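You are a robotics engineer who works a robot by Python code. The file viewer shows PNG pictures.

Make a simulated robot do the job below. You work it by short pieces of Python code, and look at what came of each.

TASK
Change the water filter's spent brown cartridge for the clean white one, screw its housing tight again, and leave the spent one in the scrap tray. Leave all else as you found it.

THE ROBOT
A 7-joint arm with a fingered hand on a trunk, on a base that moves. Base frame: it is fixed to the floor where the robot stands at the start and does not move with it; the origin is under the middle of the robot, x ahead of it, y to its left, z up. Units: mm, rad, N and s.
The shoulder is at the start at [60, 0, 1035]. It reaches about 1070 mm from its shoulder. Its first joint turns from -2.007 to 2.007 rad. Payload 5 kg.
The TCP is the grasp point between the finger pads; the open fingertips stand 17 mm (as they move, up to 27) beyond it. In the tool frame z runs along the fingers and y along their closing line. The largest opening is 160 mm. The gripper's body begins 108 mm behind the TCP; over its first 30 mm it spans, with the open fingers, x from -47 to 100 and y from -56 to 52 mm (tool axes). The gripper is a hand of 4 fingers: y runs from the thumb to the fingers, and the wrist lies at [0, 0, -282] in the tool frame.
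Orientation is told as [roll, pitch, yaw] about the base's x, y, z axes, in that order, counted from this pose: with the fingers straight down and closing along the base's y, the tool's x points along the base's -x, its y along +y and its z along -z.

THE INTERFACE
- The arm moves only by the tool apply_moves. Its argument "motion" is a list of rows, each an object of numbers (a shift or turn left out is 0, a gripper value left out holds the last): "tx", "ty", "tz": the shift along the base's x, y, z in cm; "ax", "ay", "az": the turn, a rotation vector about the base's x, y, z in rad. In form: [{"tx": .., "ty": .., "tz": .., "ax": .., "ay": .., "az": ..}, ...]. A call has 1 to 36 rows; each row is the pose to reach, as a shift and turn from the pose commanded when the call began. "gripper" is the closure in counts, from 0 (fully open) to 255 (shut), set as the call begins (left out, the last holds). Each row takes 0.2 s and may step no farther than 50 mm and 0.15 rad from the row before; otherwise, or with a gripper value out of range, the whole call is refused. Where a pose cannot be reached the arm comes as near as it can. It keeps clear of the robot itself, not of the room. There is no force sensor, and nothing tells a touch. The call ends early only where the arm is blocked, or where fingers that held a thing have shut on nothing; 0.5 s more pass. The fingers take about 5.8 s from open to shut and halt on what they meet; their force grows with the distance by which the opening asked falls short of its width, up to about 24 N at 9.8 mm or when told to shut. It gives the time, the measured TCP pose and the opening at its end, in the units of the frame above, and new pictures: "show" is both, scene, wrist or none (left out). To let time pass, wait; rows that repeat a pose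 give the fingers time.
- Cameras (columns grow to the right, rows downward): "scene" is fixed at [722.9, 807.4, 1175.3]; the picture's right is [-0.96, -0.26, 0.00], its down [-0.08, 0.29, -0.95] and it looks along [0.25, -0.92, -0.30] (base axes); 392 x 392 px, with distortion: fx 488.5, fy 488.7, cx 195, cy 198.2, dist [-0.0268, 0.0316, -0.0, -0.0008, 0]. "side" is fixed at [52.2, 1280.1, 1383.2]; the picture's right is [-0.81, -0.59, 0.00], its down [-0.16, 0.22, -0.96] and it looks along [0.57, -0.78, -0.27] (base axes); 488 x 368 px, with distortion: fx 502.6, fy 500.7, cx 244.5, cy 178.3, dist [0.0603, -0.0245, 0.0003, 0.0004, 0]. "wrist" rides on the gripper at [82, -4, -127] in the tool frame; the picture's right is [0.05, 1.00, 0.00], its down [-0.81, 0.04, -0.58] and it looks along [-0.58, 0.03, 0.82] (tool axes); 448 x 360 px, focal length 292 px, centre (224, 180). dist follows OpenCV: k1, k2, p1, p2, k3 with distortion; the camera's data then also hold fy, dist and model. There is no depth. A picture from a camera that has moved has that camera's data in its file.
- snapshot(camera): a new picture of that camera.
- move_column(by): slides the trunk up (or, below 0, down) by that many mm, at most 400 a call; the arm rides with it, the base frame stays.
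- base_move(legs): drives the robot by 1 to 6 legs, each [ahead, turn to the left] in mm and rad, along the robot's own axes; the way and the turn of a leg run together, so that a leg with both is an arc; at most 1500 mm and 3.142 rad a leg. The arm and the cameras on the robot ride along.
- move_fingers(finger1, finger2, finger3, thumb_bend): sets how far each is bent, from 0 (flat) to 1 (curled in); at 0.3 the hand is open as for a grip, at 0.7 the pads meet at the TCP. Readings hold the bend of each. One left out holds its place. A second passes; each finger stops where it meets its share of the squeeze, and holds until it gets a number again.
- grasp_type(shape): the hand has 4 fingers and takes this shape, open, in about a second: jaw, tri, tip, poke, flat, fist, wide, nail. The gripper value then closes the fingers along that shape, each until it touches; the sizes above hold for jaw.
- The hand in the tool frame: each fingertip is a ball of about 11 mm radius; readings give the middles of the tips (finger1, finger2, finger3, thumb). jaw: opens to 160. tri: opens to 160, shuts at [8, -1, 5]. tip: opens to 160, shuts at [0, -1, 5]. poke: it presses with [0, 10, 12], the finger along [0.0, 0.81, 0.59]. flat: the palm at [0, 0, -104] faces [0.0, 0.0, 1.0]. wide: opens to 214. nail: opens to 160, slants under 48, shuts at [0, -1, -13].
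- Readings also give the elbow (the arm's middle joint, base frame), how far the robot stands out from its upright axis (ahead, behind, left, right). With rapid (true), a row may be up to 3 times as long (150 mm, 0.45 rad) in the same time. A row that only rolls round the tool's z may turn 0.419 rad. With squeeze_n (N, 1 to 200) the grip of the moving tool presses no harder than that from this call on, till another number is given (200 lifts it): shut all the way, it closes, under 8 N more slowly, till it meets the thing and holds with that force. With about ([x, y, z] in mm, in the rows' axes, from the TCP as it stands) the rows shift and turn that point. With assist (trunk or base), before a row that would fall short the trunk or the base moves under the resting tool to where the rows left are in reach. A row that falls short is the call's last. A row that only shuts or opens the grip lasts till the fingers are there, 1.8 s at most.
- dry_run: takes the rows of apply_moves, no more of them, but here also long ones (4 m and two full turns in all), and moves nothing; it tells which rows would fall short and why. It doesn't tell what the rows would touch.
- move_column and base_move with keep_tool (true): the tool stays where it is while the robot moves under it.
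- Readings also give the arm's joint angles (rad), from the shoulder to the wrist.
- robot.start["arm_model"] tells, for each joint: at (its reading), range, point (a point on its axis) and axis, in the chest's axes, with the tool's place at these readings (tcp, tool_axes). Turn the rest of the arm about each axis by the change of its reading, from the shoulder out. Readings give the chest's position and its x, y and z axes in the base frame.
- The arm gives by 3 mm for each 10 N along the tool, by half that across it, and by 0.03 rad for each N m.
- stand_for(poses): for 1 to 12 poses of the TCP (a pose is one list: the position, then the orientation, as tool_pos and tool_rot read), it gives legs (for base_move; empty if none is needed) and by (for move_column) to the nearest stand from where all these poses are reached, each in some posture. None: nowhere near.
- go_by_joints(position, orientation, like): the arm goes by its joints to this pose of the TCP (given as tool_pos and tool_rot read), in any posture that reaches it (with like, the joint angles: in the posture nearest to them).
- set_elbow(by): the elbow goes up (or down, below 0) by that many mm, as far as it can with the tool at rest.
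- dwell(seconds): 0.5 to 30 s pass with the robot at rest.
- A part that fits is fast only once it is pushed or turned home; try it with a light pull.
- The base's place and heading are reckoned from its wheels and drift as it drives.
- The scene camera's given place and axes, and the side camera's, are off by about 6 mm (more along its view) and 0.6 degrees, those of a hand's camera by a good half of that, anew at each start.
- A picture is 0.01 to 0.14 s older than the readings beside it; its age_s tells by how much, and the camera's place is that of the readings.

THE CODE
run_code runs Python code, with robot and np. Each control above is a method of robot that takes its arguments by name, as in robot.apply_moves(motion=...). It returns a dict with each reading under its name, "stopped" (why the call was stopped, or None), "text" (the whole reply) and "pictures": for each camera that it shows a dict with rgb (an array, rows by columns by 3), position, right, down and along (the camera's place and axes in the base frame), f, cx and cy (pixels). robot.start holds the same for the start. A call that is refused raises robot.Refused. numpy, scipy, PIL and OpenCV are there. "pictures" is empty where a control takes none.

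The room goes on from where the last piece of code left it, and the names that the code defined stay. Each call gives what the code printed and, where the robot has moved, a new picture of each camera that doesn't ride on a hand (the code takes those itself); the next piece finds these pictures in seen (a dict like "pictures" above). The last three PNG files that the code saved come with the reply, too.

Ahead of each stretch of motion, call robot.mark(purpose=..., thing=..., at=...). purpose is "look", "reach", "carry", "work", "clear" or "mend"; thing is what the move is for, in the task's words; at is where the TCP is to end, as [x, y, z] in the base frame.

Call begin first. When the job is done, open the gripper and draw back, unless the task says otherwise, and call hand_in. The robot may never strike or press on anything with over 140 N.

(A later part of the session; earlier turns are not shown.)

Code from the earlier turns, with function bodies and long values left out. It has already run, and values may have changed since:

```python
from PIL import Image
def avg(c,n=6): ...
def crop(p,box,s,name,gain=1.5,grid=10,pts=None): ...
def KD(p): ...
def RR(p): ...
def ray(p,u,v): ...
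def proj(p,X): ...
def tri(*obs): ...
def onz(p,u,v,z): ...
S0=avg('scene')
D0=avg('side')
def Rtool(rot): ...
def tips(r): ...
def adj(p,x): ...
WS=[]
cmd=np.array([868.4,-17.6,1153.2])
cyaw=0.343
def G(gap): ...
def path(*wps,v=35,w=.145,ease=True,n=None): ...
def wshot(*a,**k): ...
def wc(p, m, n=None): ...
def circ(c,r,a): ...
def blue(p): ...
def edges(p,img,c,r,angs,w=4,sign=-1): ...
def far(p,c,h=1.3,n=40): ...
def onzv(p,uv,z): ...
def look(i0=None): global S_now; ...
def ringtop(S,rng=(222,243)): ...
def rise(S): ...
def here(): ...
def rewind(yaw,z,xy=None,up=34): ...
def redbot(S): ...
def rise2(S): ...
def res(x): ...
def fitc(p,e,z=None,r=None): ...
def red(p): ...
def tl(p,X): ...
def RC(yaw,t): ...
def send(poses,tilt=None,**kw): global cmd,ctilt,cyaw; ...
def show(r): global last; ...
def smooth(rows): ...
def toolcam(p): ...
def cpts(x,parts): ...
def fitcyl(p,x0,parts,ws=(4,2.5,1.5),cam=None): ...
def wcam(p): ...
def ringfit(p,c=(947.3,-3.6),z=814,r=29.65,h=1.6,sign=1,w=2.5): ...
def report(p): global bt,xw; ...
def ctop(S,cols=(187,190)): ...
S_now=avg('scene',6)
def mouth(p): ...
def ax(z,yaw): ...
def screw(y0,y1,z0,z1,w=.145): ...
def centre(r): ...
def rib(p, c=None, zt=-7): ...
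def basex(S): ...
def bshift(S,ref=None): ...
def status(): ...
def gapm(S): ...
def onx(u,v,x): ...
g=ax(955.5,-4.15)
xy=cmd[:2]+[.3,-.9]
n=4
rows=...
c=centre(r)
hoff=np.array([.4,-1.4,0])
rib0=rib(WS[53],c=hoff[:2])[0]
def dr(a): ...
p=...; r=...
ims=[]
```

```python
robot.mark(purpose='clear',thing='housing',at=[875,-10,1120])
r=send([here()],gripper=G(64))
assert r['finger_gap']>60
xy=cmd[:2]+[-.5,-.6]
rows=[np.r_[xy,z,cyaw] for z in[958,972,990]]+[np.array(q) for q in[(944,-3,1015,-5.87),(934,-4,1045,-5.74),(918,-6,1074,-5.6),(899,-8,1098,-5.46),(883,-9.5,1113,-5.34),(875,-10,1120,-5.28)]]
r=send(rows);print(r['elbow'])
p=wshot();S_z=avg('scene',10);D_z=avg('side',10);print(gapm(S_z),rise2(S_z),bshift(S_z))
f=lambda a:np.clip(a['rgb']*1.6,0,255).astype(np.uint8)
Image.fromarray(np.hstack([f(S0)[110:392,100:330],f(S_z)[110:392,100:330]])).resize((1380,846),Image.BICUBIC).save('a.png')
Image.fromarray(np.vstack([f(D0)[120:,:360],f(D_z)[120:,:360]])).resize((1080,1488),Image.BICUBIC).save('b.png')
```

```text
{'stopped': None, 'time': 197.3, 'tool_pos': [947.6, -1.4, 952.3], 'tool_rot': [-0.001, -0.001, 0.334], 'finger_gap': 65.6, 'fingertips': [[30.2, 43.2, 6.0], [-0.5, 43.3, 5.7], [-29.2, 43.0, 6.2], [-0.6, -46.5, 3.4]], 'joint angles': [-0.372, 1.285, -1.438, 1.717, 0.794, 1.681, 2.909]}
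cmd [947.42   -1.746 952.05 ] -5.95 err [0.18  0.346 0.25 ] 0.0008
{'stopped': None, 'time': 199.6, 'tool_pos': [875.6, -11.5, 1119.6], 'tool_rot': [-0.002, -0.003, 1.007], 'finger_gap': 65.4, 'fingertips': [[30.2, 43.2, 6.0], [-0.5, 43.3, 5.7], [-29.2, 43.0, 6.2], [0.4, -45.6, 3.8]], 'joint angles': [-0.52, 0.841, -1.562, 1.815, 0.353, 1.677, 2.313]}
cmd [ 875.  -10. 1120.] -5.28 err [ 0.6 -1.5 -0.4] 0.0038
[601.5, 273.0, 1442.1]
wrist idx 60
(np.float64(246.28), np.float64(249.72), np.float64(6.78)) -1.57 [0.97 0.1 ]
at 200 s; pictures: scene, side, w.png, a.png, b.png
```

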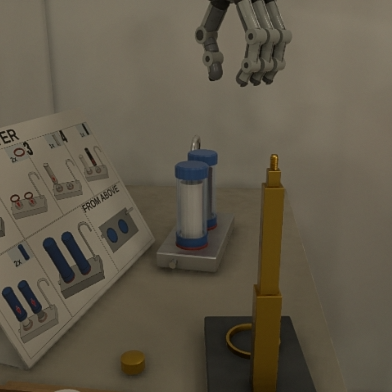

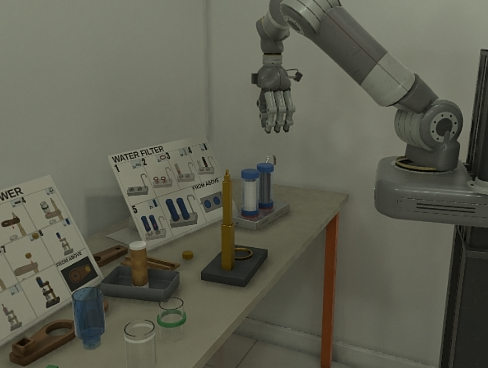

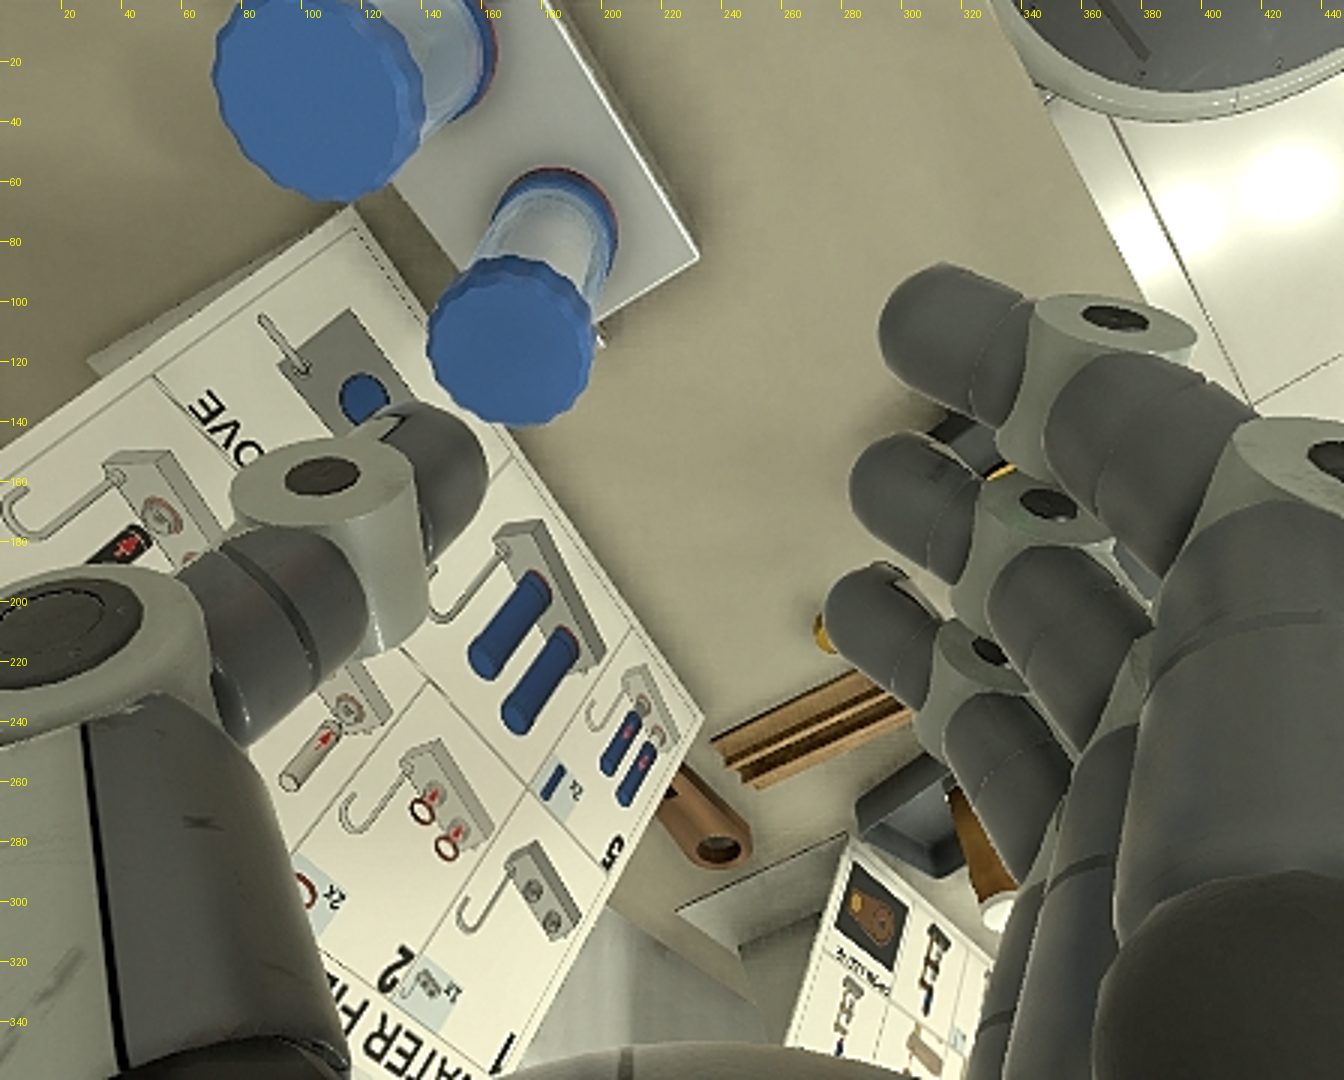

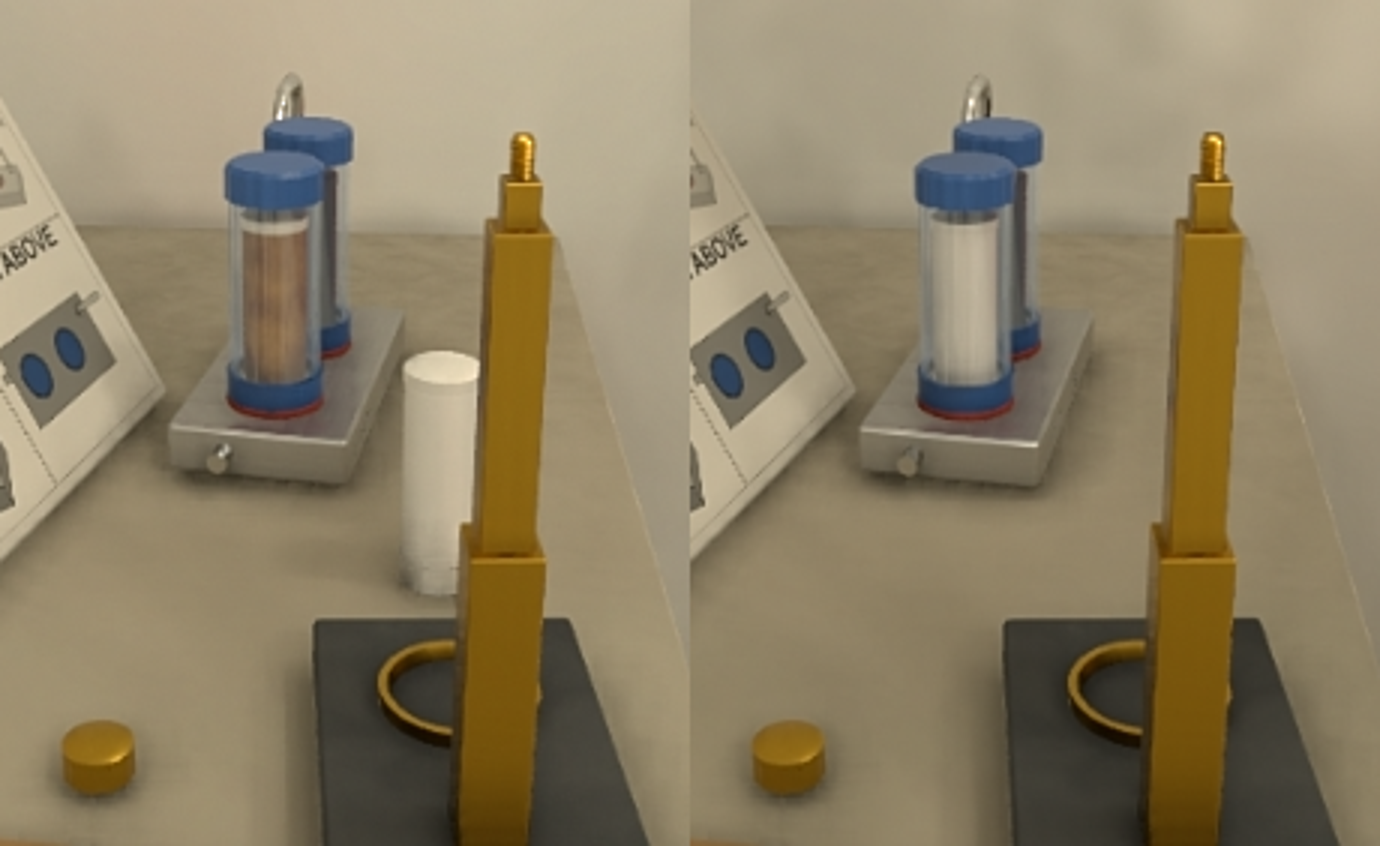

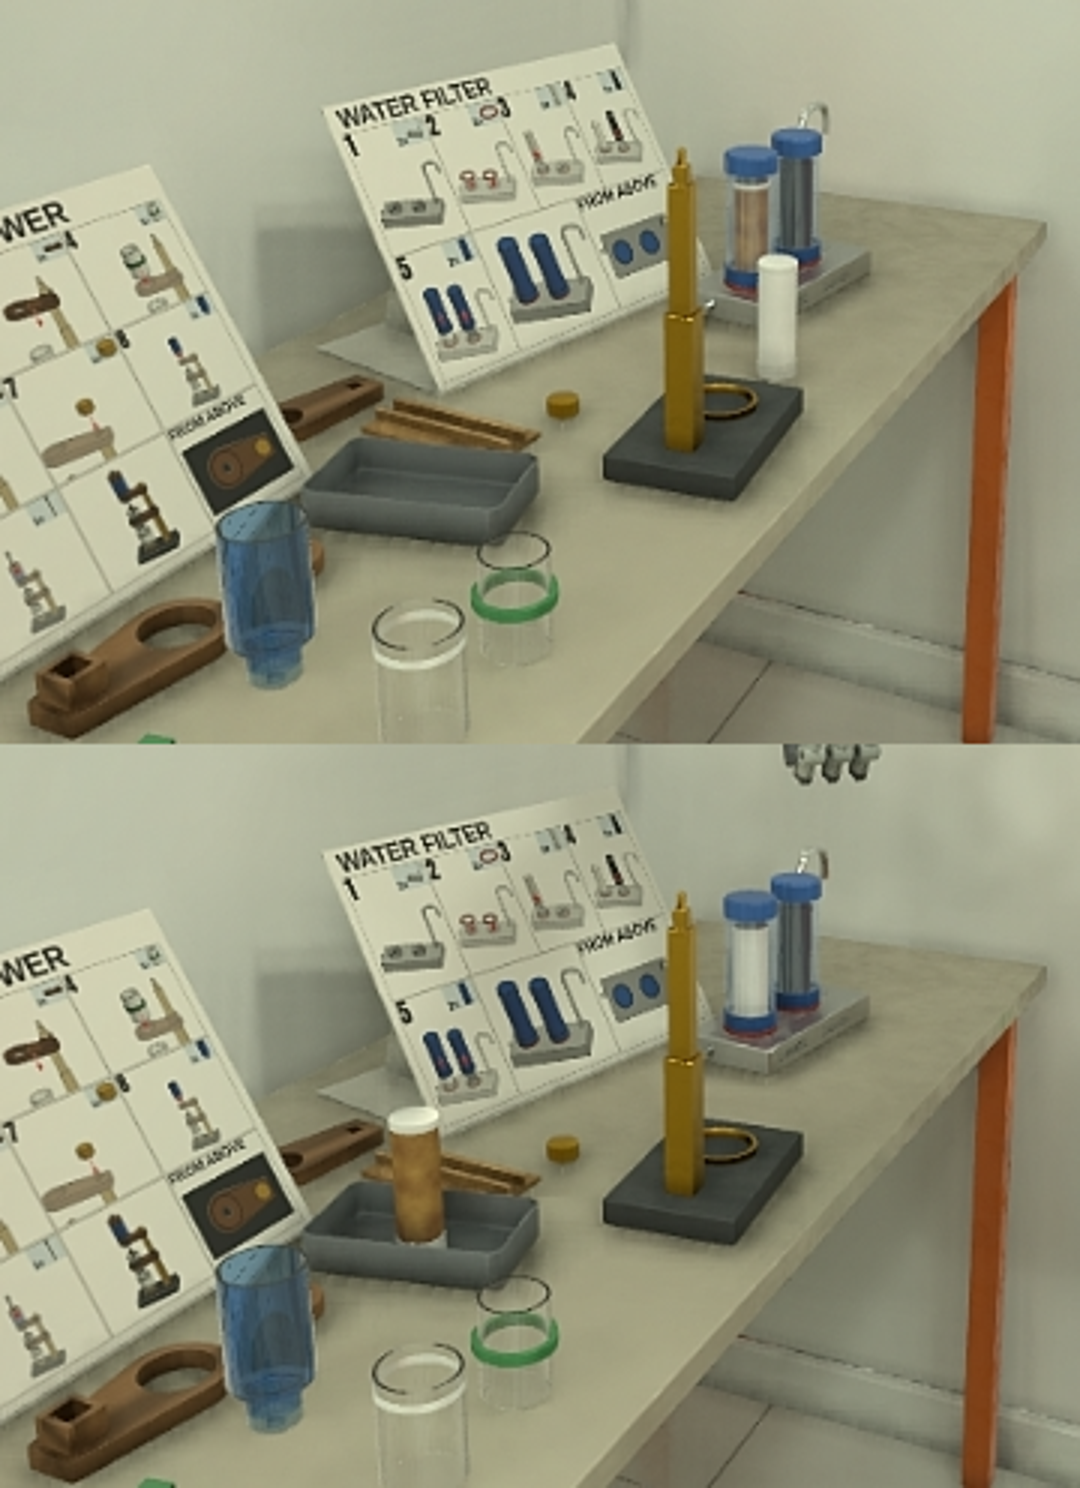

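Request:
hand_in()

```text
Handed in.
```

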